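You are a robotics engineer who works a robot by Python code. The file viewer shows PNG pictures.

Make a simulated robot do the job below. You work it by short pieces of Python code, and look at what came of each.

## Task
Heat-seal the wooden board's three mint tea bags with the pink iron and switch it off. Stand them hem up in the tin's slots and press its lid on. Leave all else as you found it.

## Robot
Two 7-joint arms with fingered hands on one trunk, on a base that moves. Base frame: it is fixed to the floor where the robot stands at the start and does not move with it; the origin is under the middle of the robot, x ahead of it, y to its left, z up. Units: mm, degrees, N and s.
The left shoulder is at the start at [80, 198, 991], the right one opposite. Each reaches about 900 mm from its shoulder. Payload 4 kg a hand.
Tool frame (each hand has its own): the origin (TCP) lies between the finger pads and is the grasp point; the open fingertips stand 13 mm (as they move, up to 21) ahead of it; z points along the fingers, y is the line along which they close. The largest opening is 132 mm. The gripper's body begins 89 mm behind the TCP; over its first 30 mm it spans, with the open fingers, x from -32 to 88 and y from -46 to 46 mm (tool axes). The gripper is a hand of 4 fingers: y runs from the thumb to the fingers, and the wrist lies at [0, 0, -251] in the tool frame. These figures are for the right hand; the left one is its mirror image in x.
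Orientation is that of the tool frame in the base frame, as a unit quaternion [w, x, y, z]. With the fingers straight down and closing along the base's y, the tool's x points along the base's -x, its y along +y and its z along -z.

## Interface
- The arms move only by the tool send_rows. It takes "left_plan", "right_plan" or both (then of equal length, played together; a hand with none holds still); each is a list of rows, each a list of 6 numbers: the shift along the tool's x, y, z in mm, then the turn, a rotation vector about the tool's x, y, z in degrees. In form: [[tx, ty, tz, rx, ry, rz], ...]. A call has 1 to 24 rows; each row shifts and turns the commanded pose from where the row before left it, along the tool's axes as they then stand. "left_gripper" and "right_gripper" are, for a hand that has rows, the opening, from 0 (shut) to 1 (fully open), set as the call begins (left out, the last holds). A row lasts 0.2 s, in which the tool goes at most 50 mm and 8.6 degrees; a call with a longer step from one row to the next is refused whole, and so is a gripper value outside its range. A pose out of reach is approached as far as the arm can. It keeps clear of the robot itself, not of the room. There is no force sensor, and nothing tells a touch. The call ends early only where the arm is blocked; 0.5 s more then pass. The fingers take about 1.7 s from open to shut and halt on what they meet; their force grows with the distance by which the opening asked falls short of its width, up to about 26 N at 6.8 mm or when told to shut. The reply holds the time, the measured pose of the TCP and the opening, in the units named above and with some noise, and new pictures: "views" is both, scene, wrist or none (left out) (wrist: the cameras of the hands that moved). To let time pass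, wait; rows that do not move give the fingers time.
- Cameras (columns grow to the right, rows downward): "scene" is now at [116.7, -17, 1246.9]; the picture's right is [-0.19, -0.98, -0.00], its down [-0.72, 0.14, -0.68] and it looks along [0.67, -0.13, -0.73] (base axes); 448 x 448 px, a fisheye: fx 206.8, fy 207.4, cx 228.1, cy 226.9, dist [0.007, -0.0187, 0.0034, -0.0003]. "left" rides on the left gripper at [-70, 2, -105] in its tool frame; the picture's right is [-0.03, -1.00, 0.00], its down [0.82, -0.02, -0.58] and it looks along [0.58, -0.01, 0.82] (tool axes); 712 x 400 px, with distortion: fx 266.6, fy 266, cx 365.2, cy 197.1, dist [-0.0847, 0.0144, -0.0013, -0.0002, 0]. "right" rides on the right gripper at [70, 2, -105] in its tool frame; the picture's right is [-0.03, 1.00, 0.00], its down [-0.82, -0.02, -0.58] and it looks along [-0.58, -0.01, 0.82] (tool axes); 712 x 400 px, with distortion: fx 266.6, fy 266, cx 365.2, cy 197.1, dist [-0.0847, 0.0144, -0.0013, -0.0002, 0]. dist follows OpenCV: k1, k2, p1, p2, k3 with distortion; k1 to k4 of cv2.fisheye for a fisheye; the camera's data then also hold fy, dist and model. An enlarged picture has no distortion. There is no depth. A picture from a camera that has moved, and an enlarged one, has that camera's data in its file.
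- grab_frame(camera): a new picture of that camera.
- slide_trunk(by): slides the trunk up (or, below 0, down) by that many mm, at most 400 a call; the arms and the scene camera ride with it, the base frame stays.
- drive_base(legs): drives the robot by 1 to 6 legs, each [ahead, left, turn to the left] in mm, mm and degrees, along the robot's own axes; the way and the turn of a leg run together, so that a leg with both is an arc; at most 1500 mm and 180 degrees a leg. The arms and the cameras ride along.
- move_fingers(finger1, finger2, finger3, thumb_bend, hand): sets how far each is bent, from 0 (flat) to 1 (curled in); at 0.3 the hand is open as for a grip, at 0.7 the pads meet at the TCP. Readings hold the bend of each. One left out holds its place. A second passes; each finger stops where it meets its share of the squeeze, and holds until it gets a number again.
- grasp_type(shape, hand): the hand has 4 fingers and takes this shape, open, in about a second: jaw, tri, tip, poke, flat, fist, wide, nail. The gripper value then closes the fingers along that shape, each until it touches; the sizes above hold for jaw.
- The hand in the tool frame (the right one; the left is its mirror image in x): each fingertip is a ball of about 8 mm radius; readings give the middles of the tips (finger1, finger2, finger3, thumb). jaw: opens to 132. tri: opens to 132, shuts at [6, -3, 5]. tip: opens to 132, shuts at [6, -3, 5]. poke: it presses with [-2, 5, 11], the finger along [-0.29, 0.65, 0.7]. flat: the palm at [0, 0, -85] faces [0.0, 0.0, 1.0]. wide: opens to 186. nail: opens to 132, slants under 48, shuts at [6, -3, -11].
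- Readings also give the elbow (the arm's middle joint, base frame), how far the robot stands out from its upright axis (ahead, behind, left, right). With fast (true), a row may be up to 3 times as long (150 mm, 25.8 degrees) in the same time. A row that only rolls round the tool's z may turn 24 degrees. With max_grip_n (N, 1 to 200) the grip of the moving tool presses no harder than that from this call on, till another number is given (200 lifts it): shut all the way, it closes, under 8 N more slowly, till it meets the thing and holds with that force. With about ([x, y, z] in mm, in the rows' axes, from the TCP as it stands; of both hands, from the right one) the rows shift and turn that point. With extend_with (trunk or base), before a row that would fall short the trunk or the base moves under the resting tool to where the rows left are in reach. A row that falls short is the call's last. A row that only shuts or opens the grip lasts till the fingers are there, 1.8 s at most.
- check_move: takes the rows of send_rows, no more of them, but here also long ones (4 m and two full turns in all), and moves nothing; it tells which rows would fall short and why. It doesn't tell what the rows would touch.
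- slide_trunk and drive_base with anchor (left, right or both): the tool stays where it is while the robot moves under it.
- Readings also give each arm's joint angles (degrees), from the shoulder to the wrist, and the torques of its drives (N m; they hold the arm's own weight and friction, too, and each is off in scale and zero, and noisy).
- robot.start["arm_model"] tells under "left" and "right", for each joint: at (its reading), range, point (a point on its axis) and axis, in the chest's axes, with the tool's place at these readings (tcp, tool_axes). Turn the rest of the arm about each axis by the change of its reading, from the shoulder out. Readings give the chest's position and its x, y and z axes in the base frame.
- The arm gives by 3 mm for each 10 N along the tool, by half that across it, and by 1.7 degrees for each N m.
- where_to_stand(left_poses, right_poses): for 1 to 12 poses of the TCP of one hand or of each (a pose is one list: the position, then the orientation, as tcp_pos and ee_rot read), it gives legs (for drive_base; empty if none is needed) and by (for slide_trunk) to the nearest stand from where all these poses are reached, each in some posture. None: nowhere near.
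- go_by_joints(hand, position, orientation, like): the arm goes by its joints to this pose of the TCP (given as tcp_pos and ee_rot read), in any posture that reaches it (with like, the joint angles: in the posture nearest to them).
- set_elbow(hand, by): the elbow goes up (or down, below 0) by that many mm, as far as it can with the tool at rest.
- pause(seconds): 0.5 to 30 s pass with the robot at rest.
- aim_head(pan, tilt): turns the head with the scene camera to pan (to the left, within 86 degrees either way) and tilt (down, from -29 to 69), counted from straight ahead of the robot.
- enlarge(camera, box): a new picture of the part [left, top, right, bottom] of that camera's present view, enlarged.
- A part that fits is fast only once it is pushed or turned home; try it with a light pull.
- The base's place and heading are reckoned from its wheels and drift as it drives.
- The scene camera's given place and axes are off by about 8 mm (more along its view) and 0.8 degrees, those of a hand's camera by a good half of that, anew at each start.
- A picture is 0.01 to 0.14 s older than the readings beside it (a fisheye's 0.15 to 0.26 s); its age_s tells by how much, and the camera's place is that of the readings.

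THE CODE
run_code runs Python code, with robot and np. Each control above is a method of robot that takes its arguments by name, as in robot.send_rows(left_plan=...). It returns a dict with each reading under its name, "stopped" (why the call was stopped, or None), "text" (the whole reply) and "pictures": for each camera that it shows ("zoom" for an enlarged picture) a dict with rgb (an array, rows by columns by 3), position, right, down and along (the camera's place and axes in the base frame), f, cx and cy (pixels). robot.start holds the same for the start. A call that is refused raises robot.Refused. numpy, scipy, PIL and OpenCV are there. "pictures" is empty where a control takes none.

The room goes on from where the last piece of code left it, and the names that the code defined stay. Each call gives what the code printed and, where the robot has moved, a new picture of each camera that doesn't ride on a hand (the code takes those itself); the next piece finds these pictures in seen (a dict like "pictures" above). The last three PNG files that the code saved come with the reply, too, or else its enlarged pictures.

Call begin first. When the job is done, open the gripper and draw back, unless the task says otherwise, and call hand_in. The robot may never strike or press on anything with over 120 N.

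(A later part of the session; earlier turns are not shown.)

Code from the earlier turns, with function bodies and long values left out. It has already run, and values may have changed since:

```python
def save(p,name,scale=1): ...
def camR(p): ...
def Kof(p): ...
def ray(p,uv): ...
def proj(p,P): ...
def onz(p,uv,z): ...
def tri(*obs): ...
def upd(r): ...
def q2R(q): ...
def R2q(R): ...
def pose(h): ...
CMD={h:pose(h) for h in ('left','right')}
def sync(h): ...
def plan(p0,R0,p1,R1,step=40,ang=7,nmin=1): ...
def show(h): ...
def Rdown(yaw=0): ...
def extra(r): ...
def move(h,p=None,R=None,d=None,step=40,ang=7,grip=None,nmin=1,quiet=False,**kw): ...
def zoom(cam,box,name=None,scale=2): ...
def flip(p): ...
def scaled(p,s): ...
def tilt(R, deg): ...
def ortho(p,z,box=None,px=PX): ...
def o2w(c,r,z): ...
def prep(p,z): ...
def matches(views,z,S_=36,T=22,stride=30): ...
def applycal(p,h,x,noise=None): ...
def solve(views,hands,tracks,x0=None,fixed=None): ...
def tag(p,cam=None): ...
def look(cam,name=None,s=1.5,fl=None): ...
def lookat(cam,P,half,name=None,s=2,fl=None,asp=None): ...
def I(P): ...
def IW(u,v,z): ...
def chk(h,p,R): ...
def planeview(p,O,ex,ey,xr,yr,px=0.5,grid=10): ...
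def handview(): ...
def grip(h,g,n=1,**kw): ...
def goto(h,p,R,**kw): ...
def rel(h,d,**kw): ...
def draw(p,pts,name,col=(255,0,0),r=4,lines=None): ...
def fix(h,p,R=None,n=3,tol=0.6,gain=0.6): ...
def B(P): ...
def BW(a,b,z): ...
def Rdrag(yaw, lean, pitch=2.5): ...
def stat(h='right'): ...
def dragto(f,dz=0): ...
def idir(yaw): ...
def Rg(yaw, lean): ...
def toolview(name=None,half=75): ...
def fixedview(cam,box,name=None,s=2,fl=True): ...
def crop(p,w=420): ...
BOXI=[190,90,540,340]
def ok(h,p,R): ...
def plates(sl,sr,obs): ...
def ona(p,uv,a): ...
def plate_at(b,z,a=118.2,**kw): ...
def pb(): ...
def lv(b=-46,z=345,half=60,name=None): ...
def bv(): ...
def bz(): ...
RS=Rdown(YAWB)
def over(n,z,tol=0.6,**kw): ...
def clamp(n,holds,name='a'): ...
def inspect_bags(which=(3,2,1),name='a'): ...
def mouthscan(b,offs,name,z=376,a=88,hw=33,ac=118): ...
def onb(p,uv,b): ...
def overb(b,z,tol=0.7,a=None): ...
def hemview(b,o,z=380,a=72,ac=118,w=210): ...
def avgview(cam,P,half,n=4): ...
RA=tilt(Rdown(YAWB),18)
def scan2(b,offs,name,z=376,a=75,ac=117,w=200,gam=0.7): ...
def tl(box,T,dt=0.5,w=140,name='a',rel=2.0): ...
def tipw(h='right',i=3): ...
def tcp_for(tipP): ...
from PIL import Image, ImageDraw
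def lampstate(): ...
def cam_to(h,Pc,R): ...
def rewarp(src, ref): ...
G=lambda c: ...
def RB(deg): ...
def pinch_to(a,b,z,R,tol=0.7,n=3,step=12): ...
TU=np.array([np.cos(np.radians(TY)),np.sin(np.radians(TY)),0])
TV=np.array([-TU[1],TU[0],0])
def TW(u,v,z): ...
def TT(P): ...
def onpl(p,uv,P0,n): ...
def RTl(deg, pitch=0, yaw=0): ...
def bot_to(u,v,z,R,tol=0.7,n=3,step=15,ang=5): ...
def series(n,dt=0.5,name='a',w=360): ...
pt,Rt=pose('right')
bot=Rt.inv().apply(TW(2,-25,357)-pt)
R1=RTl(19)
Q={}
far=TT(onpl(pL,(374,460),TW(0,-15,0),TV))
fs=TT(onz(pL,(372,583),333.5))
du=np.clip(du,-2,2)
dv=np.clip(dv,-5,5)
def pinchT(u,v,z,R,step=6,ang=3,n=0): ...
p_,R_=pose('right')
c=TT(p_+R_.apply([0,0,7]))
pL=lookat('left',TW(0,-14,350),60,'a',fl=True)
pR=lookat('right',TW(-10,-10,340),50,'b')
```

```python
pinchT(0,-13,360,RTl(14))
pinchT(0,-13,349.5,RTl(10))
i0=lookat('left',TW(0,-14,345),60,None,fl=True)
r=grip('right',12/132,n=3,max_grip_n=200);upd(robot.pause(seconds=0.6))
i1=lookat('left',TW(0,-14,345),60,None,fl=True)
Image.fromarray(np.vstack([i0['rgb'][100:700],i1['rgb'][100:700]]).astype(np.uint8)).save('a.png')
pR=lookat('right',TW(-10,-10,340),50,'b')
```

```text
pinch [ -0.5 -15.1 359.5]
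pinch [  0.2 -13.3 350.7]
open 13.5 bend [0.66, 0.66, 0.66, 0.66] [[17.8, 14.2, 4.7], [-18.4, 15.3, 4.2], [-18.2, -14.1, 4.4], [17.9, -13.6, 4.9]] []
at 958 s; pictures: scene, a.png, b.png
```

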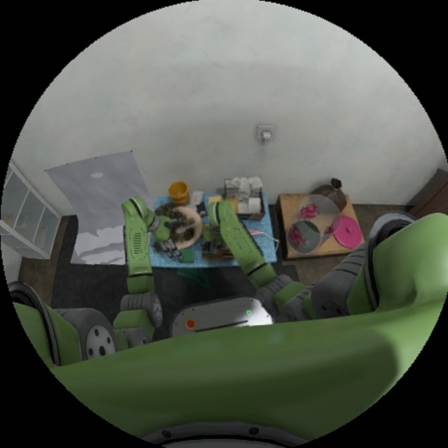

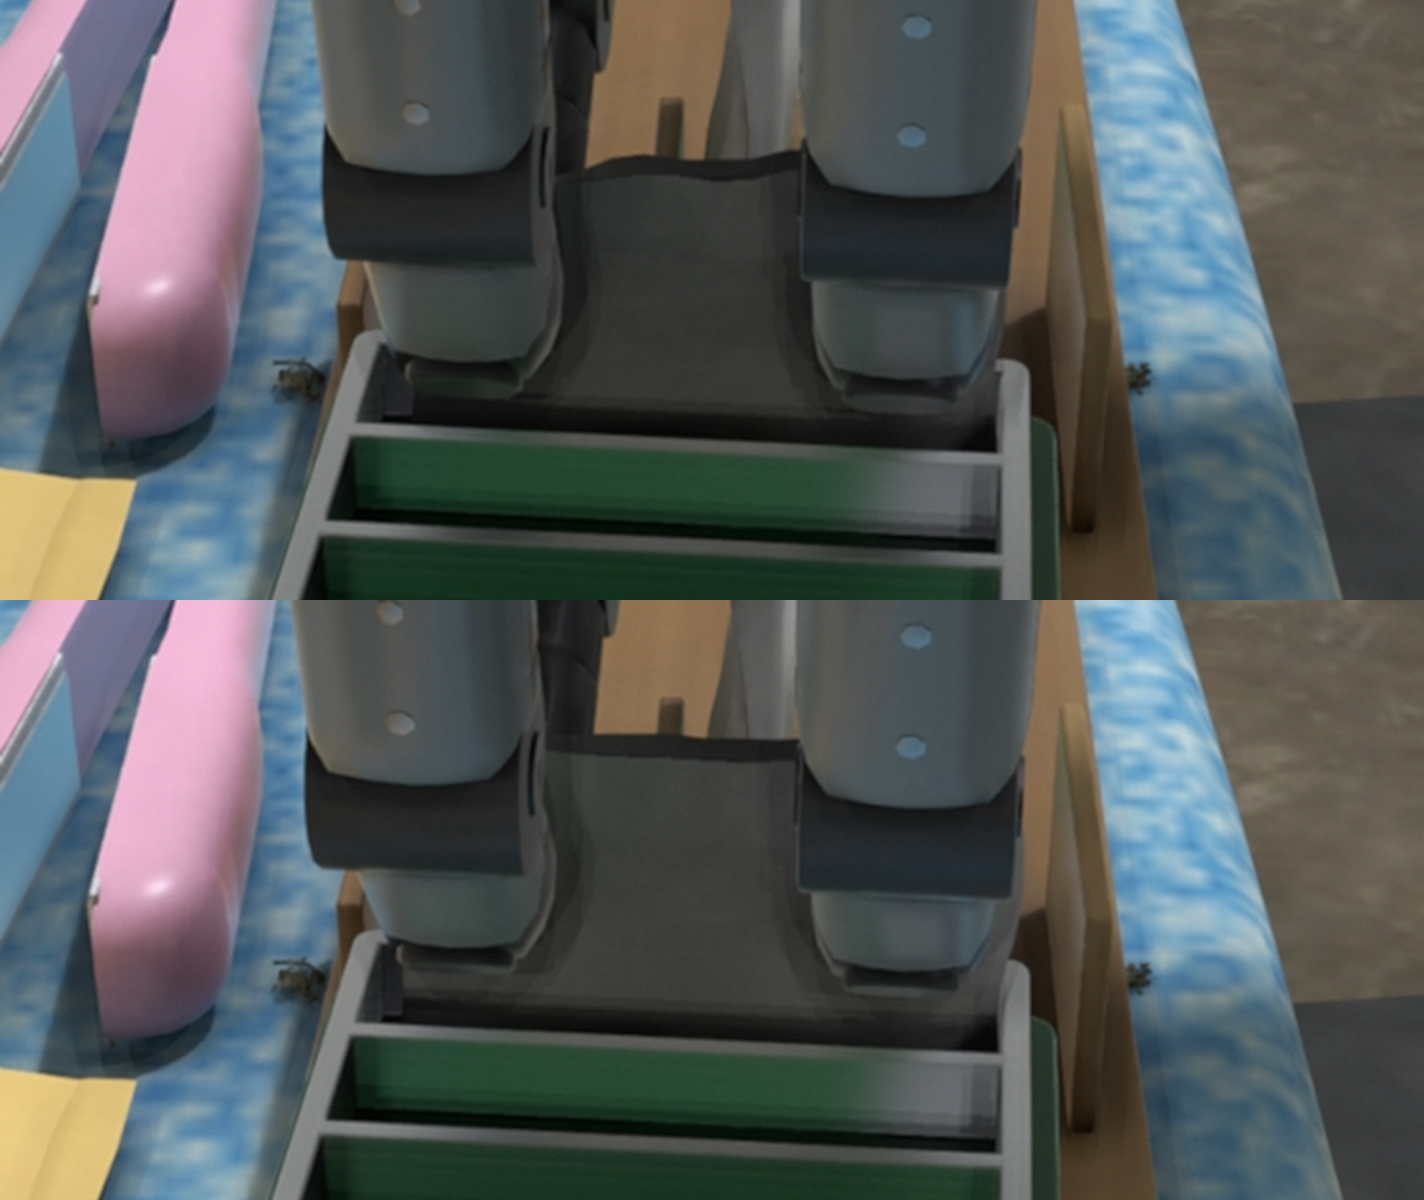

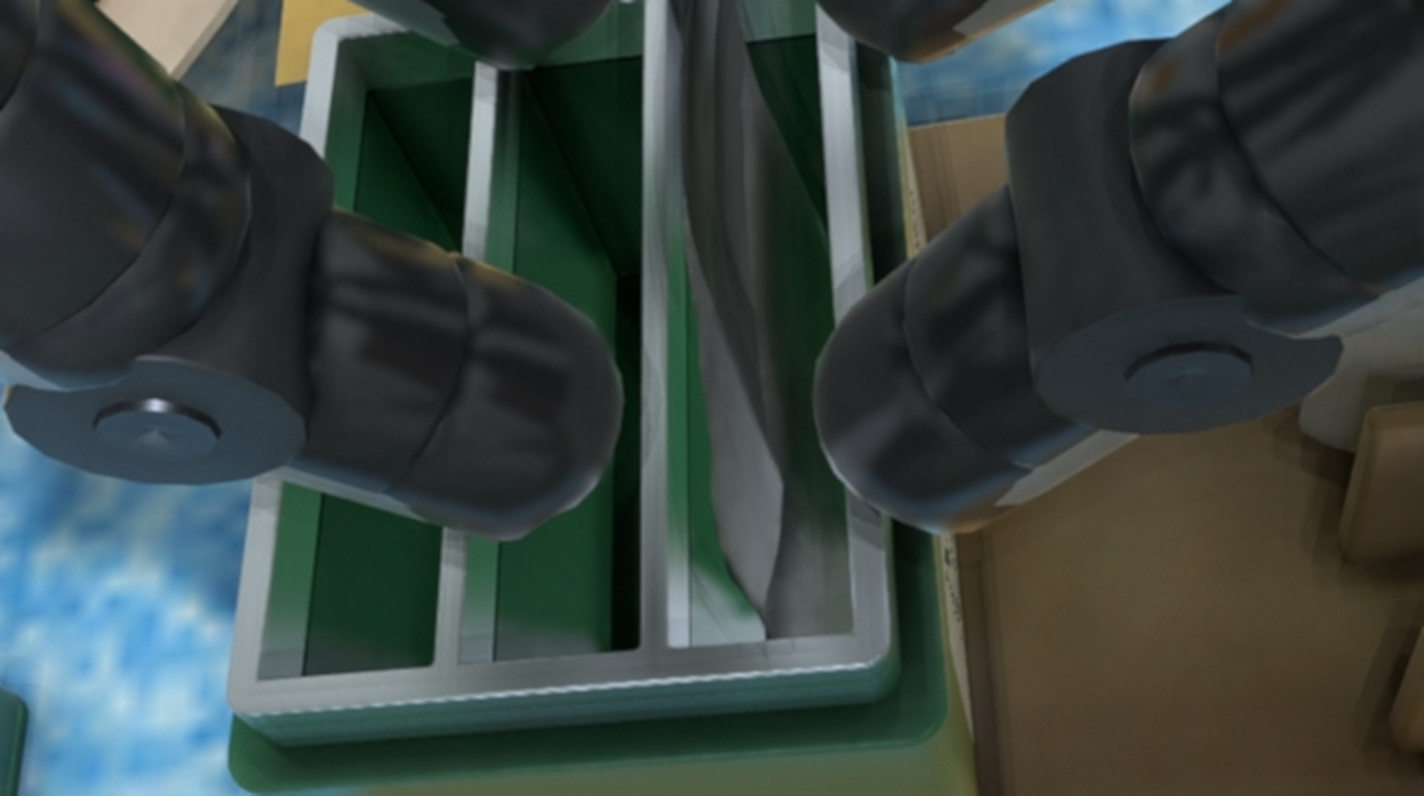

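```python
pinchT(0,-12,375,RTl(8),step=10)
pinchT(0,-45,410,RTl(0),step=20)
upd(robot.pause(seconds=0.5))
pL=lookat('left',TW(0,-10,345),60,'a',fl=True)
pR=lookat('right',TW(-5,-10,340),55,'b')
```

```text
pinch [ -0.2  -9.8 373.4]
pinch [ -1.4 -44.8 412. ]
at 960 s; pictures: scene, a.png, b.png
```

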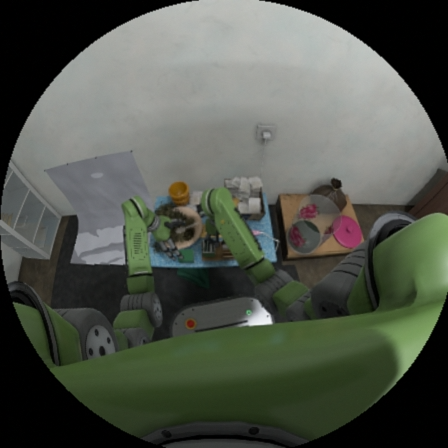

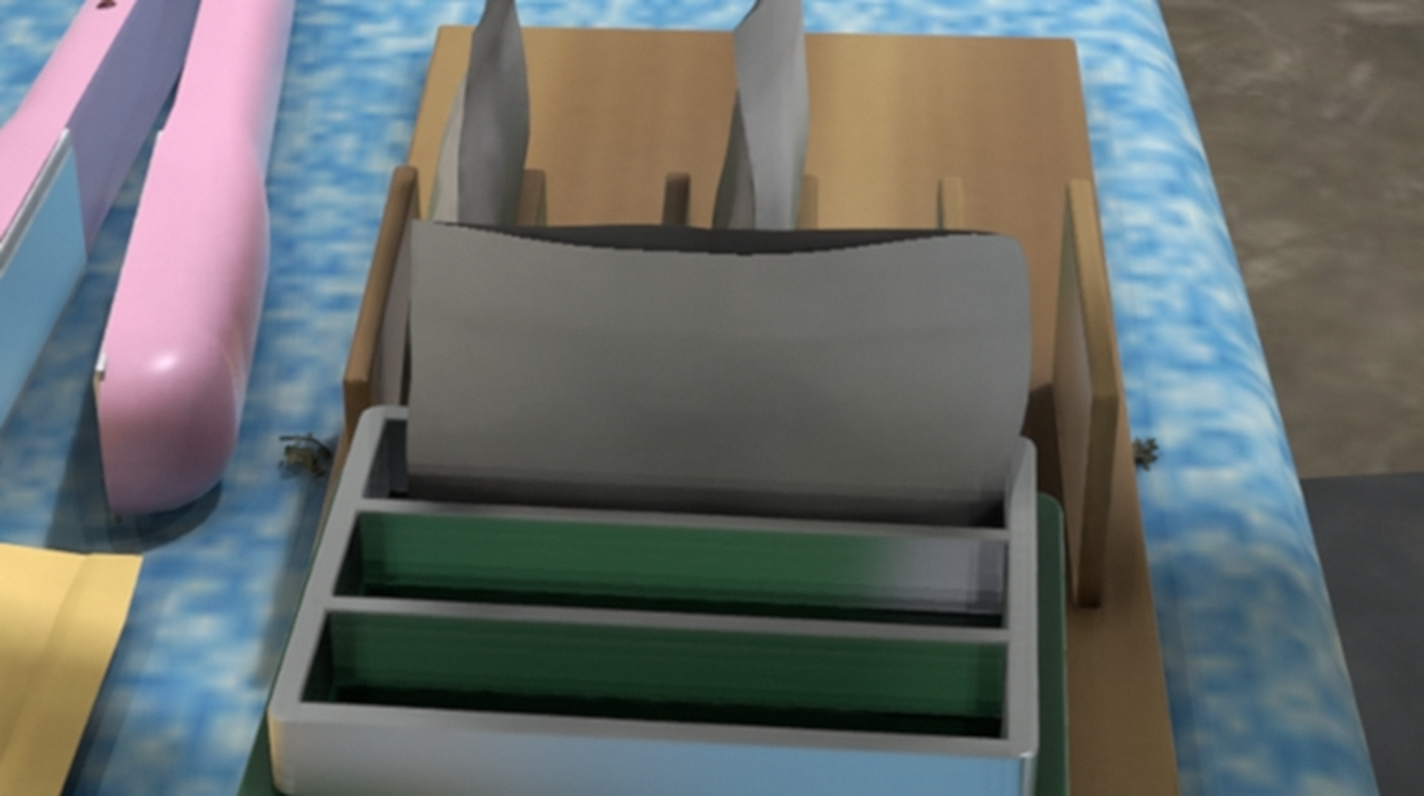

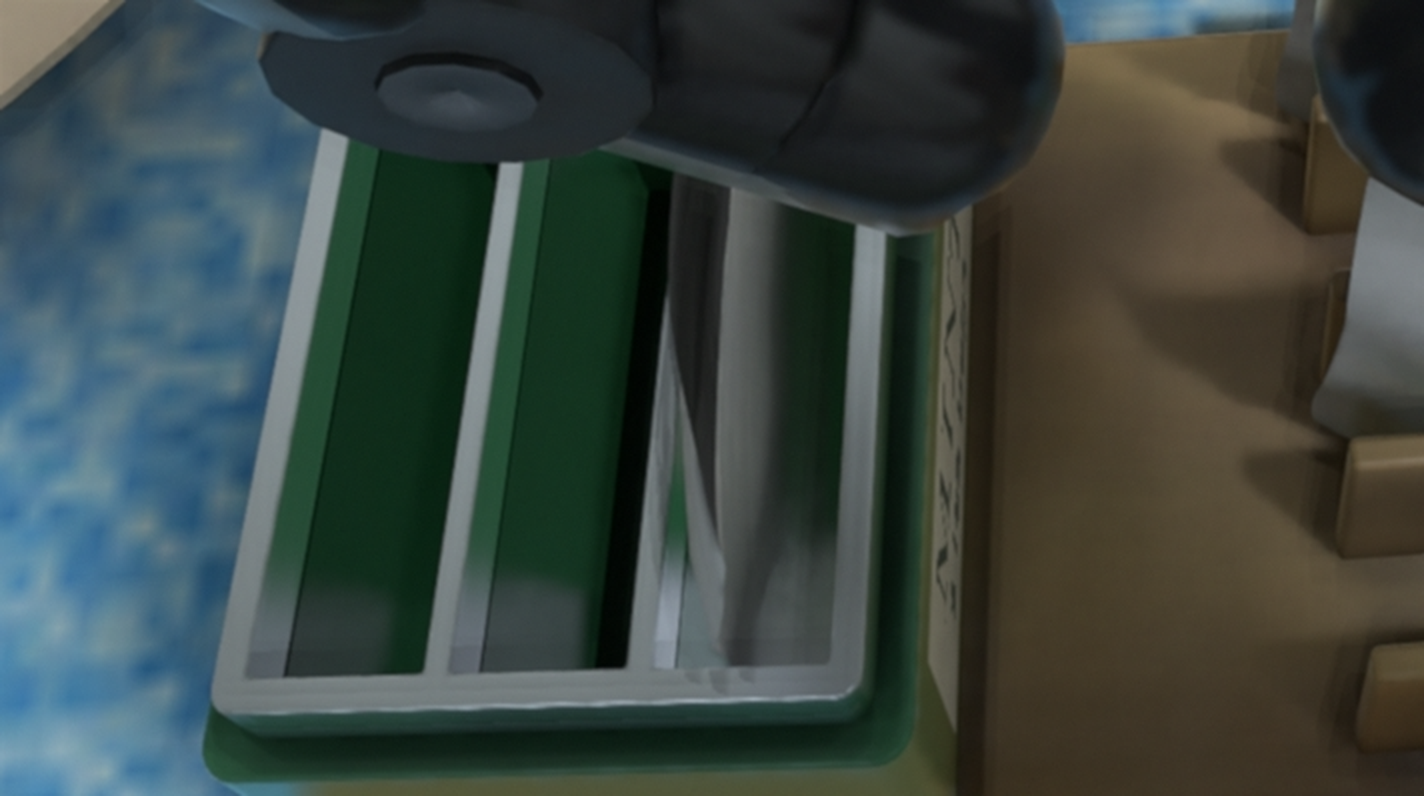

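```python
P,e=tri((pR,(724,563)),(pL,(1020,240)));print('near top',TT(P),e)
for k,(u,v) in {'s1 nr':((831,663),(1006,452)),'s1 nl':((645,668),(1006,528)),'s3 nl':((245,677),(1003,738))}.items():
    P,e=tri((pR,u),(pL,v));print(k,TT(P),e)
for v in (-12,-15): print([TT(onpl(pL,uv,TW(0,v,0),TV)).round(1).tolist() for uv in ((413,221),(730,228),(1020,240),(1031,340))])
print('shoulder',[TT(onpl(pL,uv,TW(0,23.5,0),TV)).round(1).tolist() for uv in ((1025,755),)])
```

```text
near top [-27.4 -15.2 358.2] [1.3 1.3]
s1 nr [-27.8 -19.1 333.8] [1.1 1.1]
s1 nl [-27.9  -5.9 334.6] [1. 1.]
s3 nl [-27.8  23.  334.2] [1. 1.]
[[23.0, -12.0, 358.7], [-4.1, -12.0, 359.4], [-28.6, -12.0, 359.6], [-30.1, -12.0, 349.8]]
[[23.5, -15.0, 357.0], [-3.9, -15.0, 357.7], [-28.7, -15.0, 357.9], [-30.2, -15.0, 348.0]]
shoulder [[-30.6, 23.5, 332.7]]
at 960 s; pictures: none, as the robot has not moved
```

```python
pinchT(-3,-13,378,RTl(0),step=20,n=2)
pinchT(-3,-13.3,351,RTl(0),step=8,n=1)
i0=lookat('right',TW(-10,-13,345),45)
r=grip('right',0.0,n=2,max_grip_n=8);stat()
move('right',d=3.3*TU+[0,0,2],quiet=True);stat()
ims=[]
for i in range(5):
    move('right',d=[0,0,-1.5],quiet=True);stat()
    if i in (0,4): ims.append(lookat('left',TW(0,-14,345),55,None,fl=True)['rgb'][100:700])
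    if (pose('right')[0]-CMD['right'][0])[2]>0: break
Image.fromarray(np.vstack(ims).astype(np.uint8)).save('a.png')
i1=lookat('right',TW(-10,-13,345),45)
Image.fromarray(np.hstack([crop(i0,700),crop(i1,700)])).save('b.png')
```

```text
right at [659.1 -29.8 383.3] off [ 0.2 -0.3 -1.7] rot [-0.1 -0.2 -0.2]
pinch [ -2.7 -13.2 376.3]
right at [658.4 -27.7 357.5] off [-0.4  2.1 -0.5] rot [-0.1 -0.2 -0.2]
pinch [ -3.9 -11.3 350.5]
open 0.0 bend [0.68, 0.68, 0.69, 0.7] [[17.5, 10.3, 7.1], [-18.1, 8.9, 8.1], [-17.5, -7.8, 8.1], [17.6, -6.6, 7.0]] []
pos [658.8 -27.7 357.9] err [-0.1  4.1 -2.8] tips [[17.5, 10.3, 7.1], [-18.1, 8.9, 8.1], [-17.5, -7.8, 8.1], [17.6, -6.6, 7.0]] tq [0.41, 10.03, 9.62, 6.2, -0.02, 0.01, -0.03] open 0.0
pos [661.9 -29.5 359.9] err [-0.2  3.  -2.8] tips [[17.5, 10.3, 7.1], [-18.5, 8.3, 7.3], [-17.7, -8.2, 7.2], [19.3, -5.0, 6.9]] tq [0.29, 9.78, 9.96, 6.41, -0.06, 0.06, -0.07] open 0.0
pos [662.2 -30.2 357.3] err [ 0.1  2.3 -3.9] tips [[17.5, 10.3, 7.1], [-18.5, 8.3, 7.3], [-17.7, -8.2, 7.2], [19.3, -5.0, 6.9]] tq [-0.1, 10.36, 9.58, 6.19, 0.05, -0.07, 0.07] open 0.0
pos [662.9 -30.4 357.1] err [ 0.8  2.1 -2.6] tips [[17.5, 10.3, 7.1], [-18.5, 8.3, 7.3], [-17.7, -8.2, 7.2], [18.3, -5.0, 6.9]] tq [0.4, 10.97, 9.57, 6.09, 0.01, -0.07, -0.01] open 0.0
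pos [661.3 -32.  356.6] err [-0.8  0.5 -1.6] tips [[17.5, 10.3, 7.1], [-18.5, 8.3, 7.3], [-17.7, -8.2, 7.2], [18.3, -5.0, 6.9]] tq [0.25, 10.52, 9.57, 5.97, 0.06, 0.01, -0.01] open 0.0
pos [661.4 -29.6 352.7] err [-0.7  2.9 -4. ] tips [[17.5, 10.3, 7.1], [-18.2, 8.4, 7.1], [-17.7, -8.4, 5.8], [18.3, -5.0, 6.9]] tq [0.11, 10.48, 9.37, 6.05, 0.01, -0.01, 0.03] open 0.0
pos [663.  -29.7 352. ] err [ 0.9  2.8 -3.2] tips [[17.5, 10.3, 7.1], [-18.2, 8.4, 7.1], [-18.2, -7.3, 5.6], [18.3, -5.0, 6.9]] tq [0.31, 10.59, 9.56, 5.87, 0.01, 0.01, 0.0] open 0.0
at 970 s; pictures: scene, a.png, b.png
```

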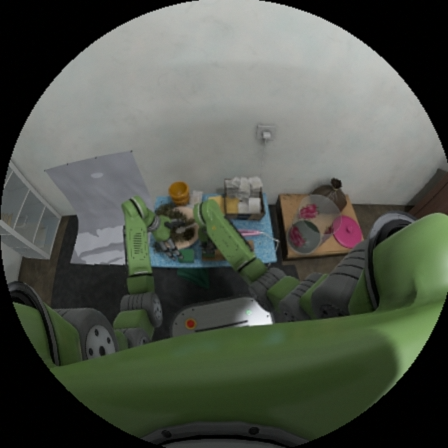

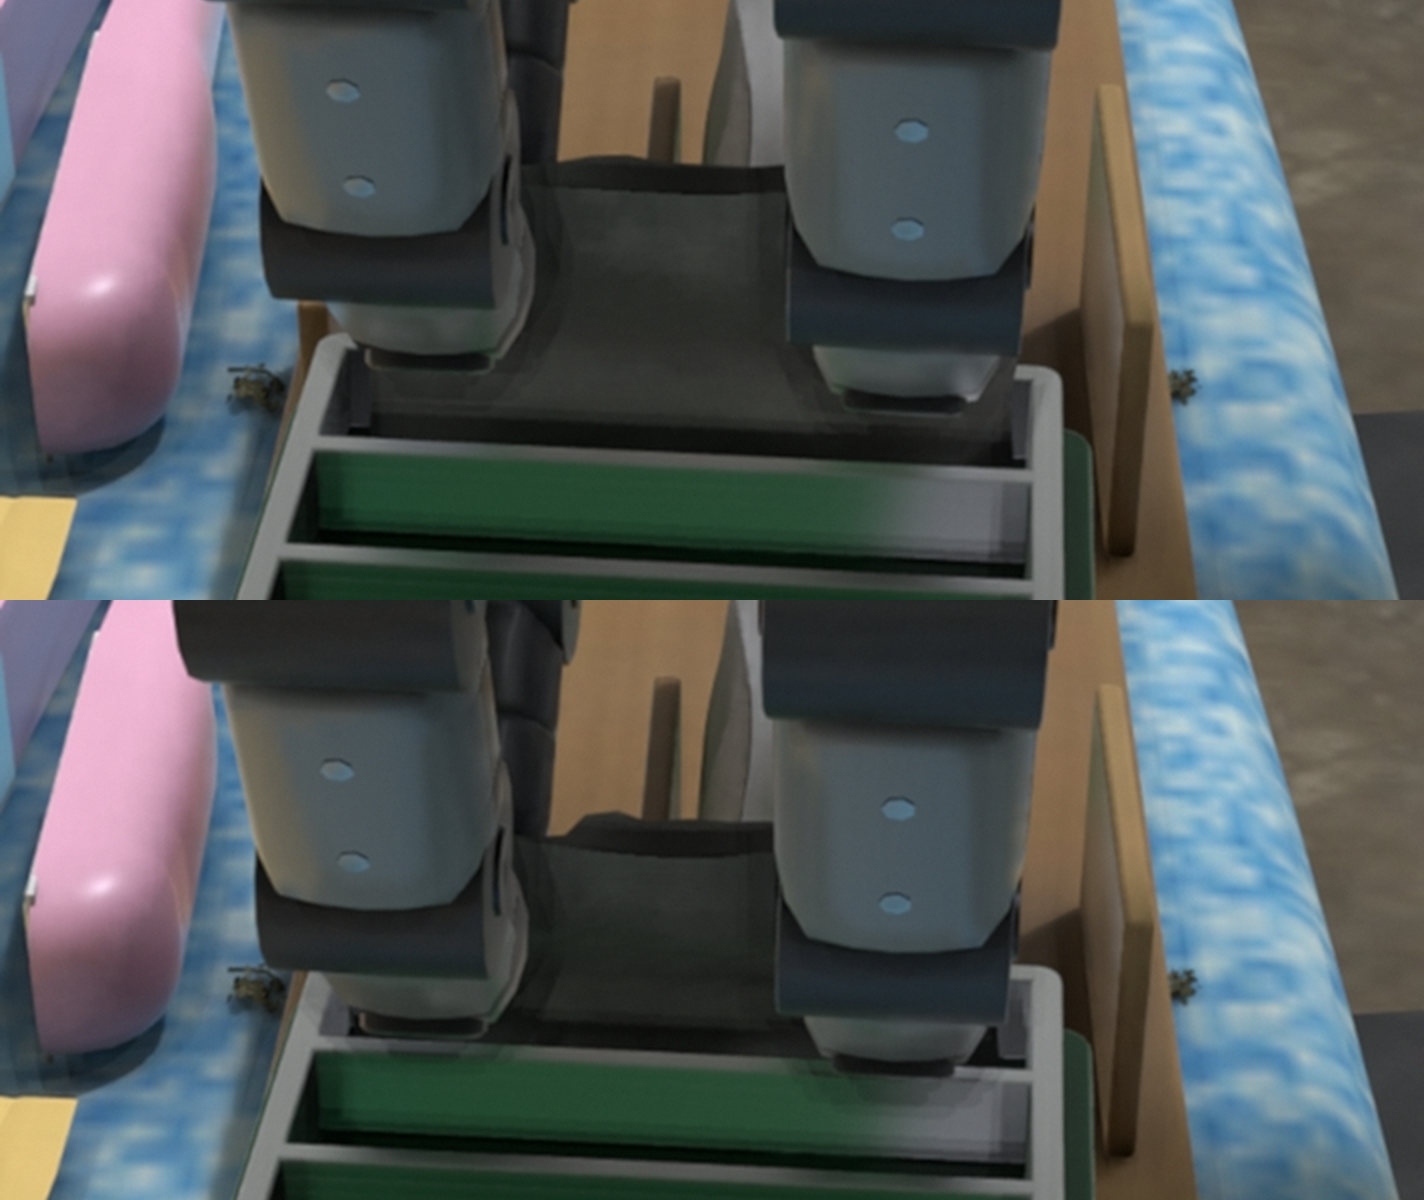

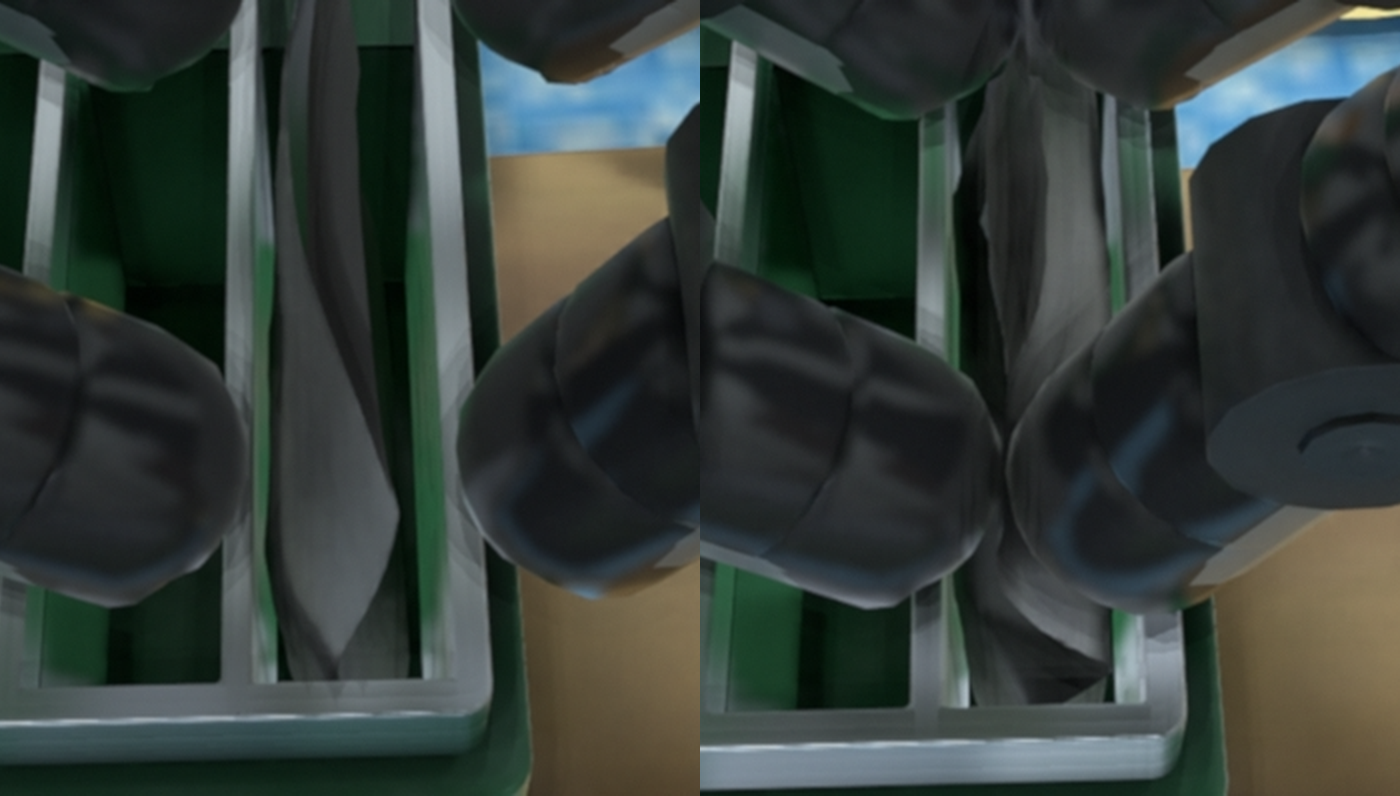

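```python
move('right',d=[0,0,6],quiet=True,step=3)
r=grip('right',12/132,n=3,max_grip_n=200)
pinchT(0,-13,378,RTl(0),step=10)
pinchT(-15,-45,410,RTl(0),step=20)
upd(robot.pause(seconds=0.5))
pL=lookat('left',TW(0,-10,345),50,'a',fl=True)
pR=lookat('right',TW(-5,-10,340),55,'b')
```

```text
open 13.4 bend [0.66, 0.66, 0.66, 0.66] [[17.7, 14.3, 4.6], [-18.8, 13.2, 5.1], [-18.1, -14.2, 5.1], [18.4, -14.2, 5.1]] []
pinch [  0.8 -13.1 378.5]
pinch [-17.1 -44.4 409.4]
at 975 s; pictures: scene, a.png, b.png
```

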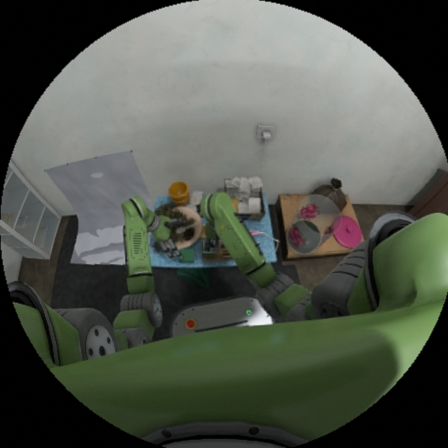

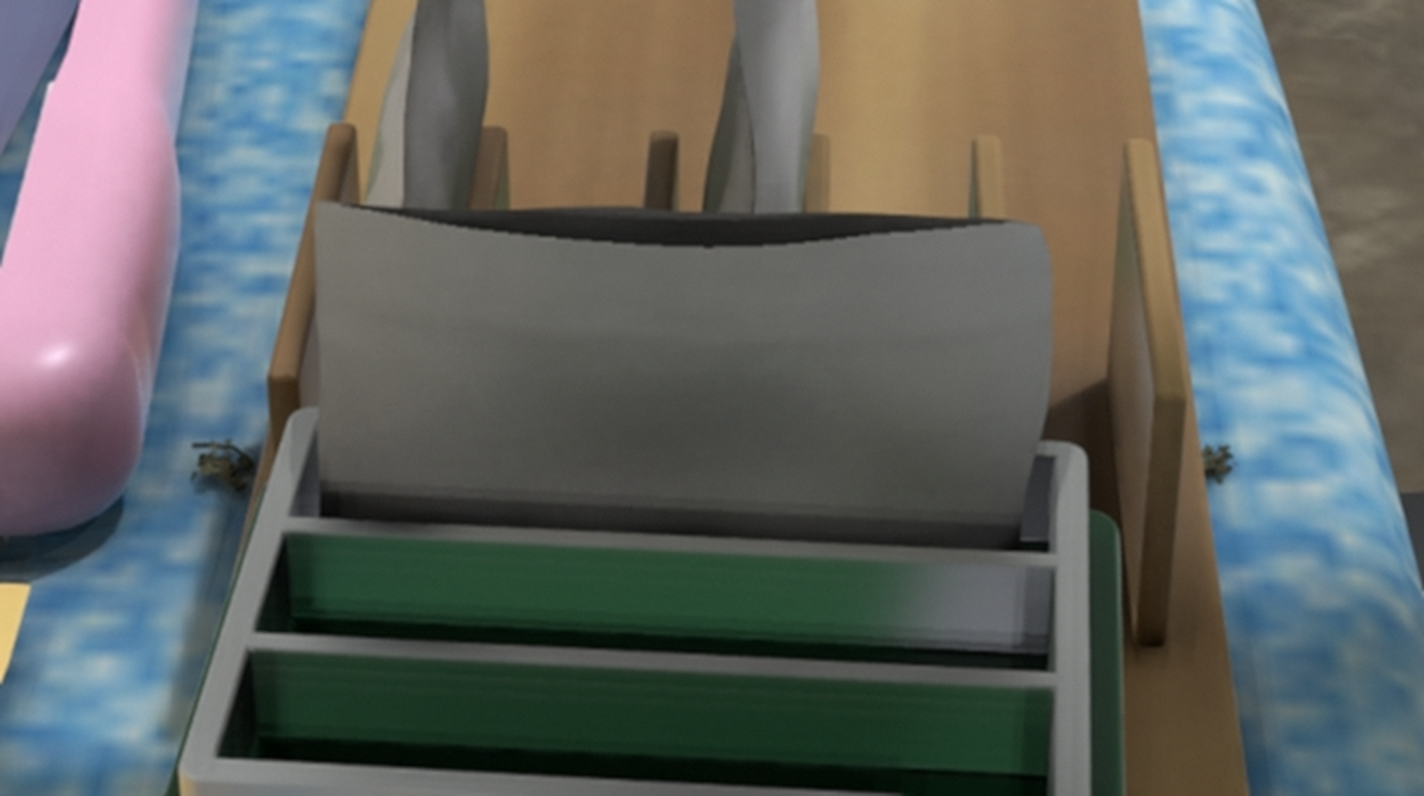

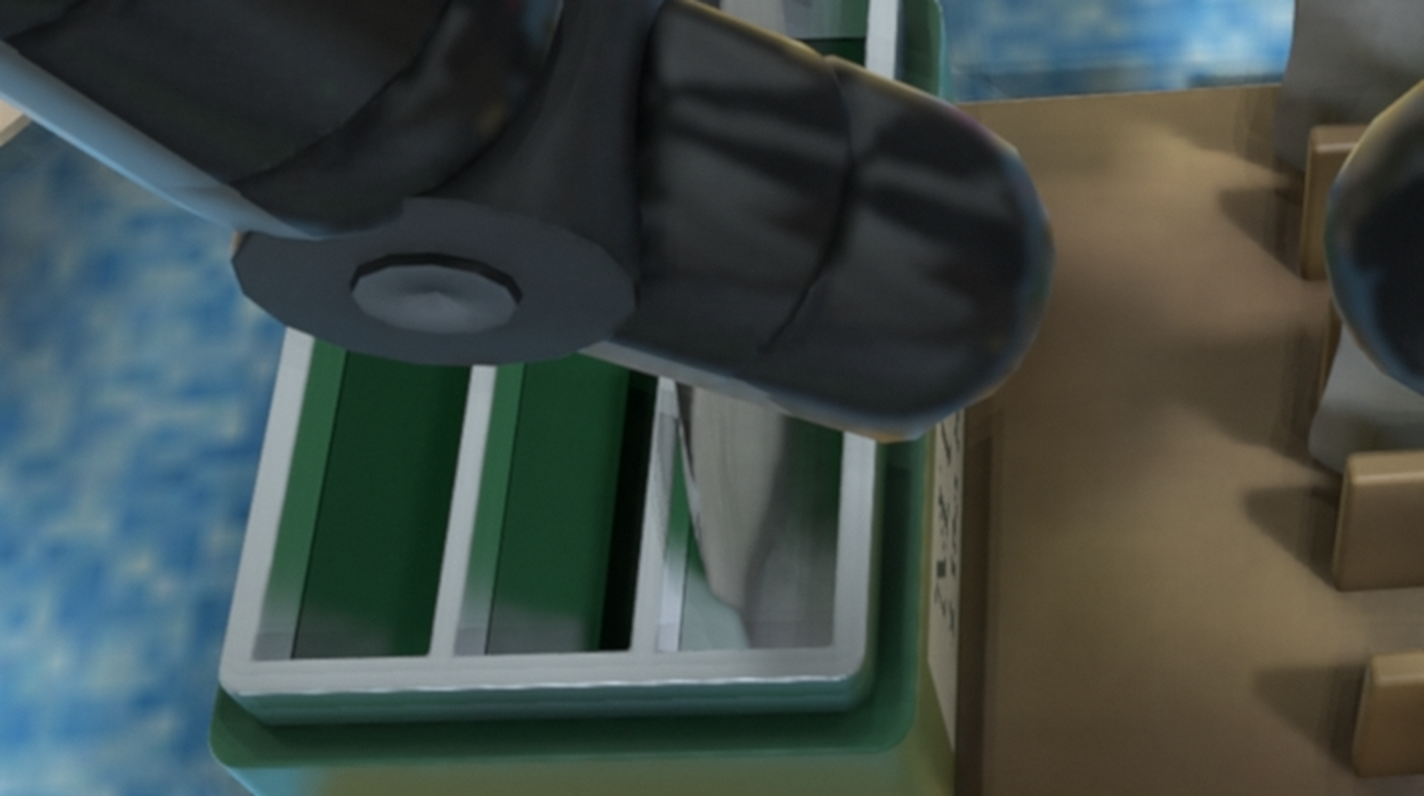

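```python
def avg(cam,P,half,n=8,fl=True):
    acc=None
    for i in range(n):
        z=lookat(cam,P,half,None,fl=fl);a=z['rgb'].astype(float)
        acc=a if acc is None else acc+a
    z=dict(z);z['rgb']=acc/n;return z
def enh(im,lo=2,hi=98,box=None):
    ref=im if box is None else im[box[1]:box[3],box[0]:box[2]]
    g=ref.mean(2);a,b=np.percentile(g,[lo,hi]);m=ref.reshape(-1,3).mean(0)
    out=(im-(m-m.mean())-a)/(b-a)
    return np.clip(30+200*out,0,255).astype(np.uint8)
z=avg('left',TW(0,-13,347),33)
Image.fromarray(enh(z['rgb'],box=(300,250,1100,560))).save('a.png')
```

```text
at 975 s; pictures: a.png
```

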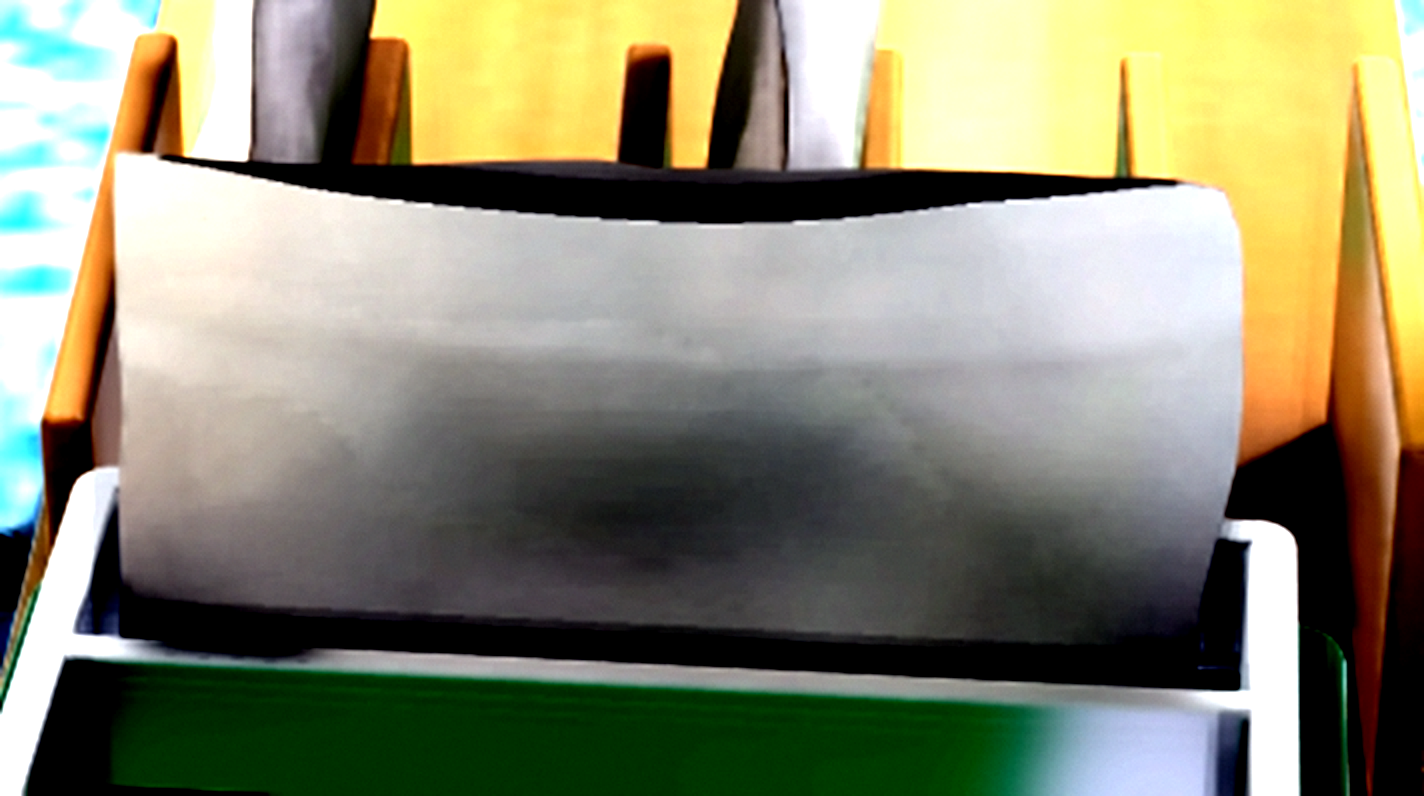

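```python
move('right',BW(60,-20,420),Rdown(30),quiet=True)
move('right',BW(34,19.5,400),RS,quiet=True)
r=grip('right',33/132,n=3,max_grip_n=200)
move('left',BW(300,-20,420),RA,quiet=True)
move('left',BW(250,15,400),RA,quiet=True)
overb(24.5,332,tol=1.0,a=34)
overb(28.5,314,tol=0.8,a=34)
pR=fixedview('right',BOXI,'a')
pL=lookat('left',BW(60,32,305),85,'b',fl=True)
```

```text
open 32.8 bend [0.6, 0.6, 0.6, 0.6] [[18.6, 23.9, 5.3], [-18.1, 23.3, 4.8], [-17.8, -23.8, 5.8], [18.1, -23.5, 5.0]] []
right at [ 705.1 -194.5  331.6] off [-0.2 -0.9 -0.4] rot [-0.2  0.  -0.2]
B [ 33.1  24.5 331.6] want [ 34.   24.5 332. ]
right at [ 709.9 -193.9  314. ] off [0.7 0.4 0. ] rot [-0.2  0.  -0.2]
B [ 34.5  29.1 314. ] want [ 34.   28.5 314. ]
at 983 s; pictures: scene, a.png, b.png
```

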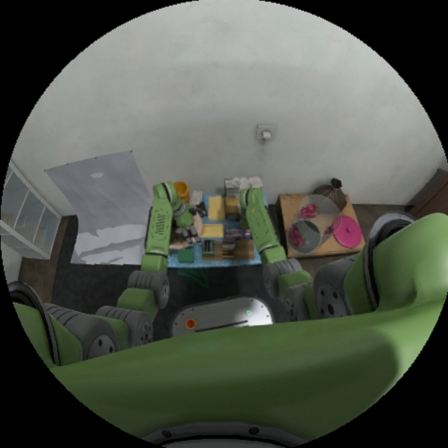

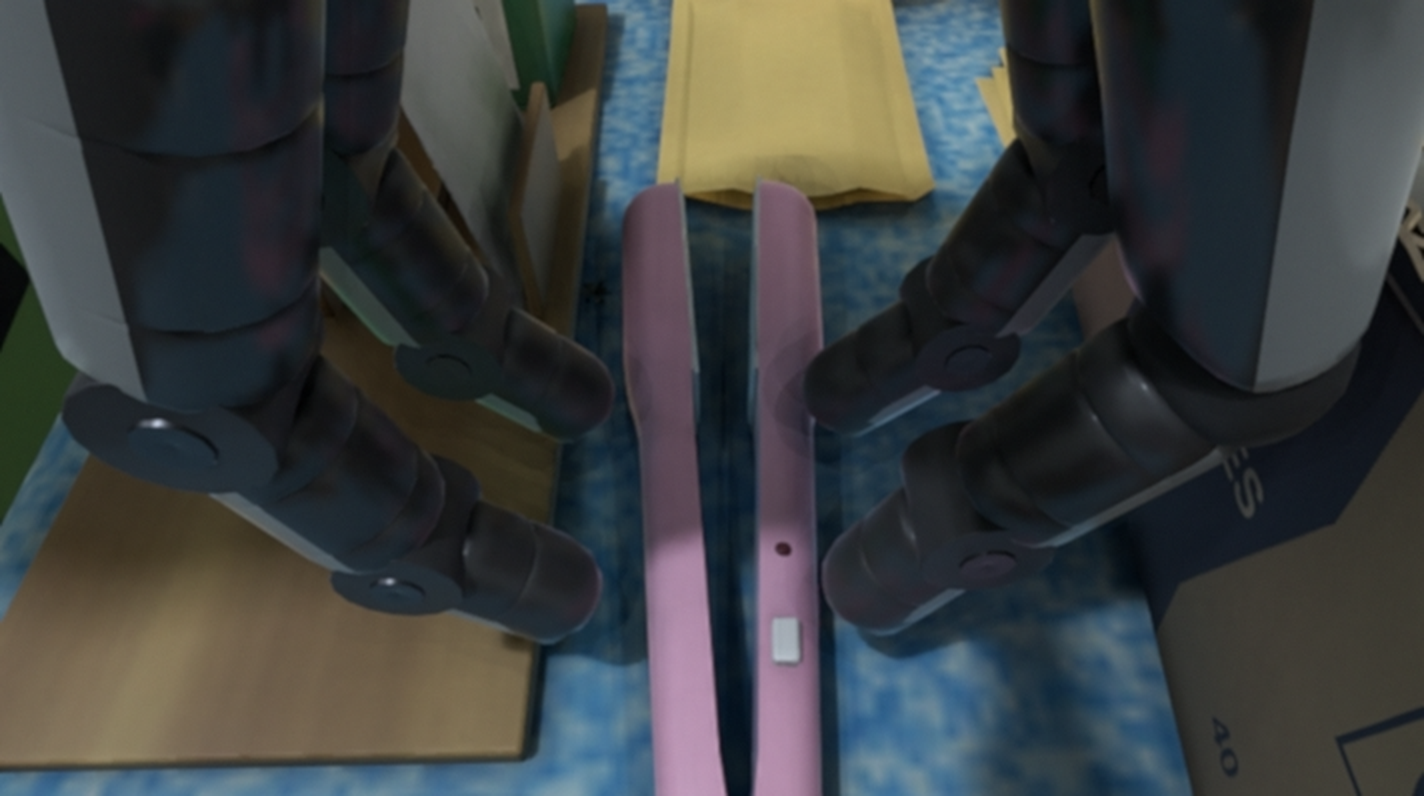

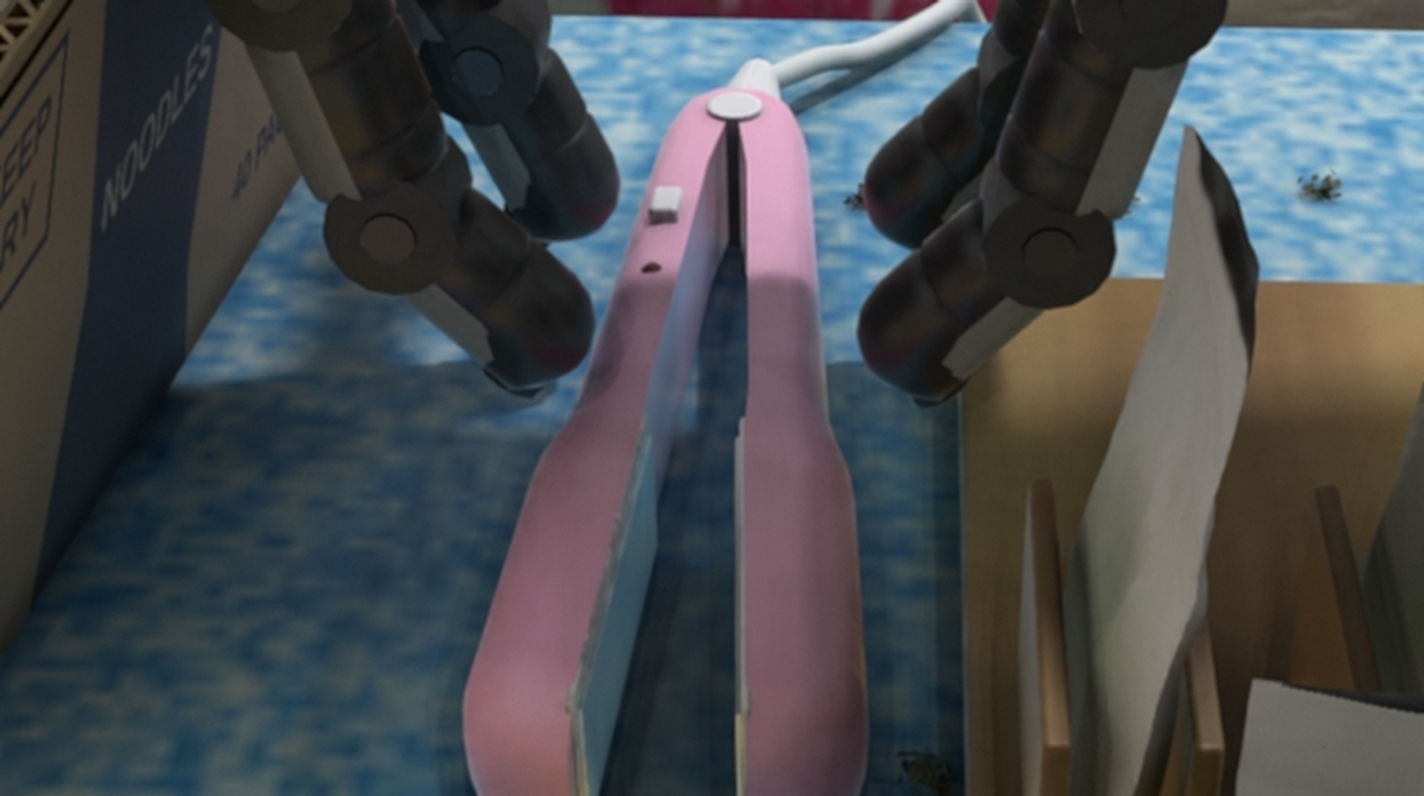

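```python
overb(32.3,309,tol=0.7,a=34)
overb(32.3,298,tol=0.8,a=34);stat()
ims=[]
for F in (3,5,7,10,14,20,200):
    r=upd(robot.send_rows(right_plan=[[0]*6]*2,right_gripper=0.0,max_grip_n=F));r=upd(robot.pause(seconds=0.6))
    print(F,r['right_opening'],r['right_fingertips'],r['right_bend'],[e for e in extra(r)][:-1])
    if F in (3,7,14,200): ims.append(crop(fixedview('right',BOXI),440))
Image.fromarray(np.hstack(ims)).save('a.png');stat()
print(r['text'])
```

```text
right at [ 713.8 -196.6  309.8] off [ 0.8 -1.7  0.8] rot [ 0.   0.  -0.2]
B [ 32.5  33.4 309.8] want [ 34.   32.3 309. ]
right at [ 713.4 -194.   297.5] off [ 0.4  0.9 -0.5] rot [ 0.   0.3 -0.1]
B [ 35.   32.6 297.5] want [ 34.   32.3 298. ]
pos [ 713.4 -194.   297.5] err [ 0.7  2.3 -2.1] tips [[18.6, 23.9, 5.3], [-18.1, 23.3, 4.8], [-17.8, -23.8, 5.8], [17.9, -24.5, 5.3]] tq [0.45, 11.38, 9.98, 5.99, -0.04, 0.07, -0.06] open 33.9
3 25.9 [[18.6, 18.9, 4.6], [-18.6, 20.6, 5.7], [-17.9, -20.2, 4.8], [18.4, -19.5, 4.8]] [0.63, 0.63, 0.62, 0.62] []
5 25.6 [[18.1, 18.2, 3.9], [-18.0, 18.3, 4.8], [-18.1, -18.1, 4.9], [17.4, -19.2, 4.4]] [0.65, 0.64, 0.64, 0.62] []
7 24.3 [[17.8, 17.1, 5.3], [-18.0, 18.3, 4.8], [-18.0, -17.6, 4.7], [17.4, -18.1, 3.9]] [0.65, 0.64, 0.64, 0.63] []
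10 23.9 [[17.5, 17.4, 4.1], [-18.3, 16.5, 4.1], [-17.9, -17.2, 4.3], [17.4, -18.1, 3.9]] [0.65, 0.65, 0.65, 0.63] []
14 23.8 [[17.5, 17.4, 4.1], [-18.3, 16.5, 4.1], [-17.9, -17.2, 4.3], [17.4, -18.1, 3.9]] [0.65, 0.65, 0.65, 0.63] []
20 24.0 [[17.5, 17.4, 4.1], [-18.3, 16.5, 4.1], [-17.9, -17.2, 4.3], [18.6, -16.5, 2.0]] [0.65, 0.65, 0.65, 0.63] []
200 23.9 [[18.3, 16.2, 4.0], [-18.3, 16.5, 4.1], [-17.7, -15.5, 3.9], [18.6, -16.5, 2.0]] [0.66, 0.65, 0.66, 0.63] []
pos [ 713.5 -194.1  297.5] err [ 0.8  2.2 -2.1] tips [[18.3, 16.2, 4.0], [-18.3, 16.5, 4.1], [-17.7, -15.5, 3.9], [18.6, -16.5, 2.0]] tq [0.24, 11.37, 10.41, 6.34, -0.03, -0.05, 0.0] open 23.9
time: 996.7
left_tcp_pos: [730.3, 20.9, 400.2]
left_ee_rot: [-0.118, -0.635, 0.756, -0.104]
left_opening: 132.0
left_shape: jaw
left_bend: [0.3, 0.3, 0.3, 0.3]
left_fingertips: [[-18.3, 74.5, 6.6], [17.6, 73.7, 6.1], [18.0, -73.9, 4.9], [-19.0, -74.4, 4.6]]
left_joint angles: [-12.6, 11.0, 20.3, 65.8, 158.6, 117.4, -34.9]
left_joint torques: [0.61, 12.46, 9.61, 5.87, 0.29, 0.29, 0.12]
left_elbow: [437.6, 164.0, 635.1]
right_tcp_pos: [713.5, -194.1, 297.5]
right_ee_rot: [-0.002, -0.645, 0.765, 0.002]
right_opening: 23.9
right_shape: jaw
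right_bend: [0.66, 0.65, 0.66, 0.63]
right_fingertips: [[18.3, 16.2, 4.0], [-18.3, 16.5, 4.1], [-17.7, -15.5, 3.9], [18.6, -16.5, 2.0]]
right_joint angles: [-0.4, 7.7, 14.7, 61.4, 148.8, 100.9, -21.0]
right_joint torques: [0.24, 11.37, 10.41, 6.34, -0.03, -0.05, 0.0]
right_elbow: [412.9, -195.0, 617.2]
trunk travel left (down, up): [-334.0, 506.0]
robot x, y, heading: [214.7, 1.6, -0.1]
stands out: [602.0, 275.0, 278.0, 289.0]
chest position: [216.2, 0.4, 927.4]
chest axes: [[1.0, -0.0001, -0.0025], [0.0001, 1.0, 0.0003], [0.0025, -0.0003, 1.0]]
head pan, tilt: [-11.9, 62.0]
at 997 s; pictures: scene, a.png
```

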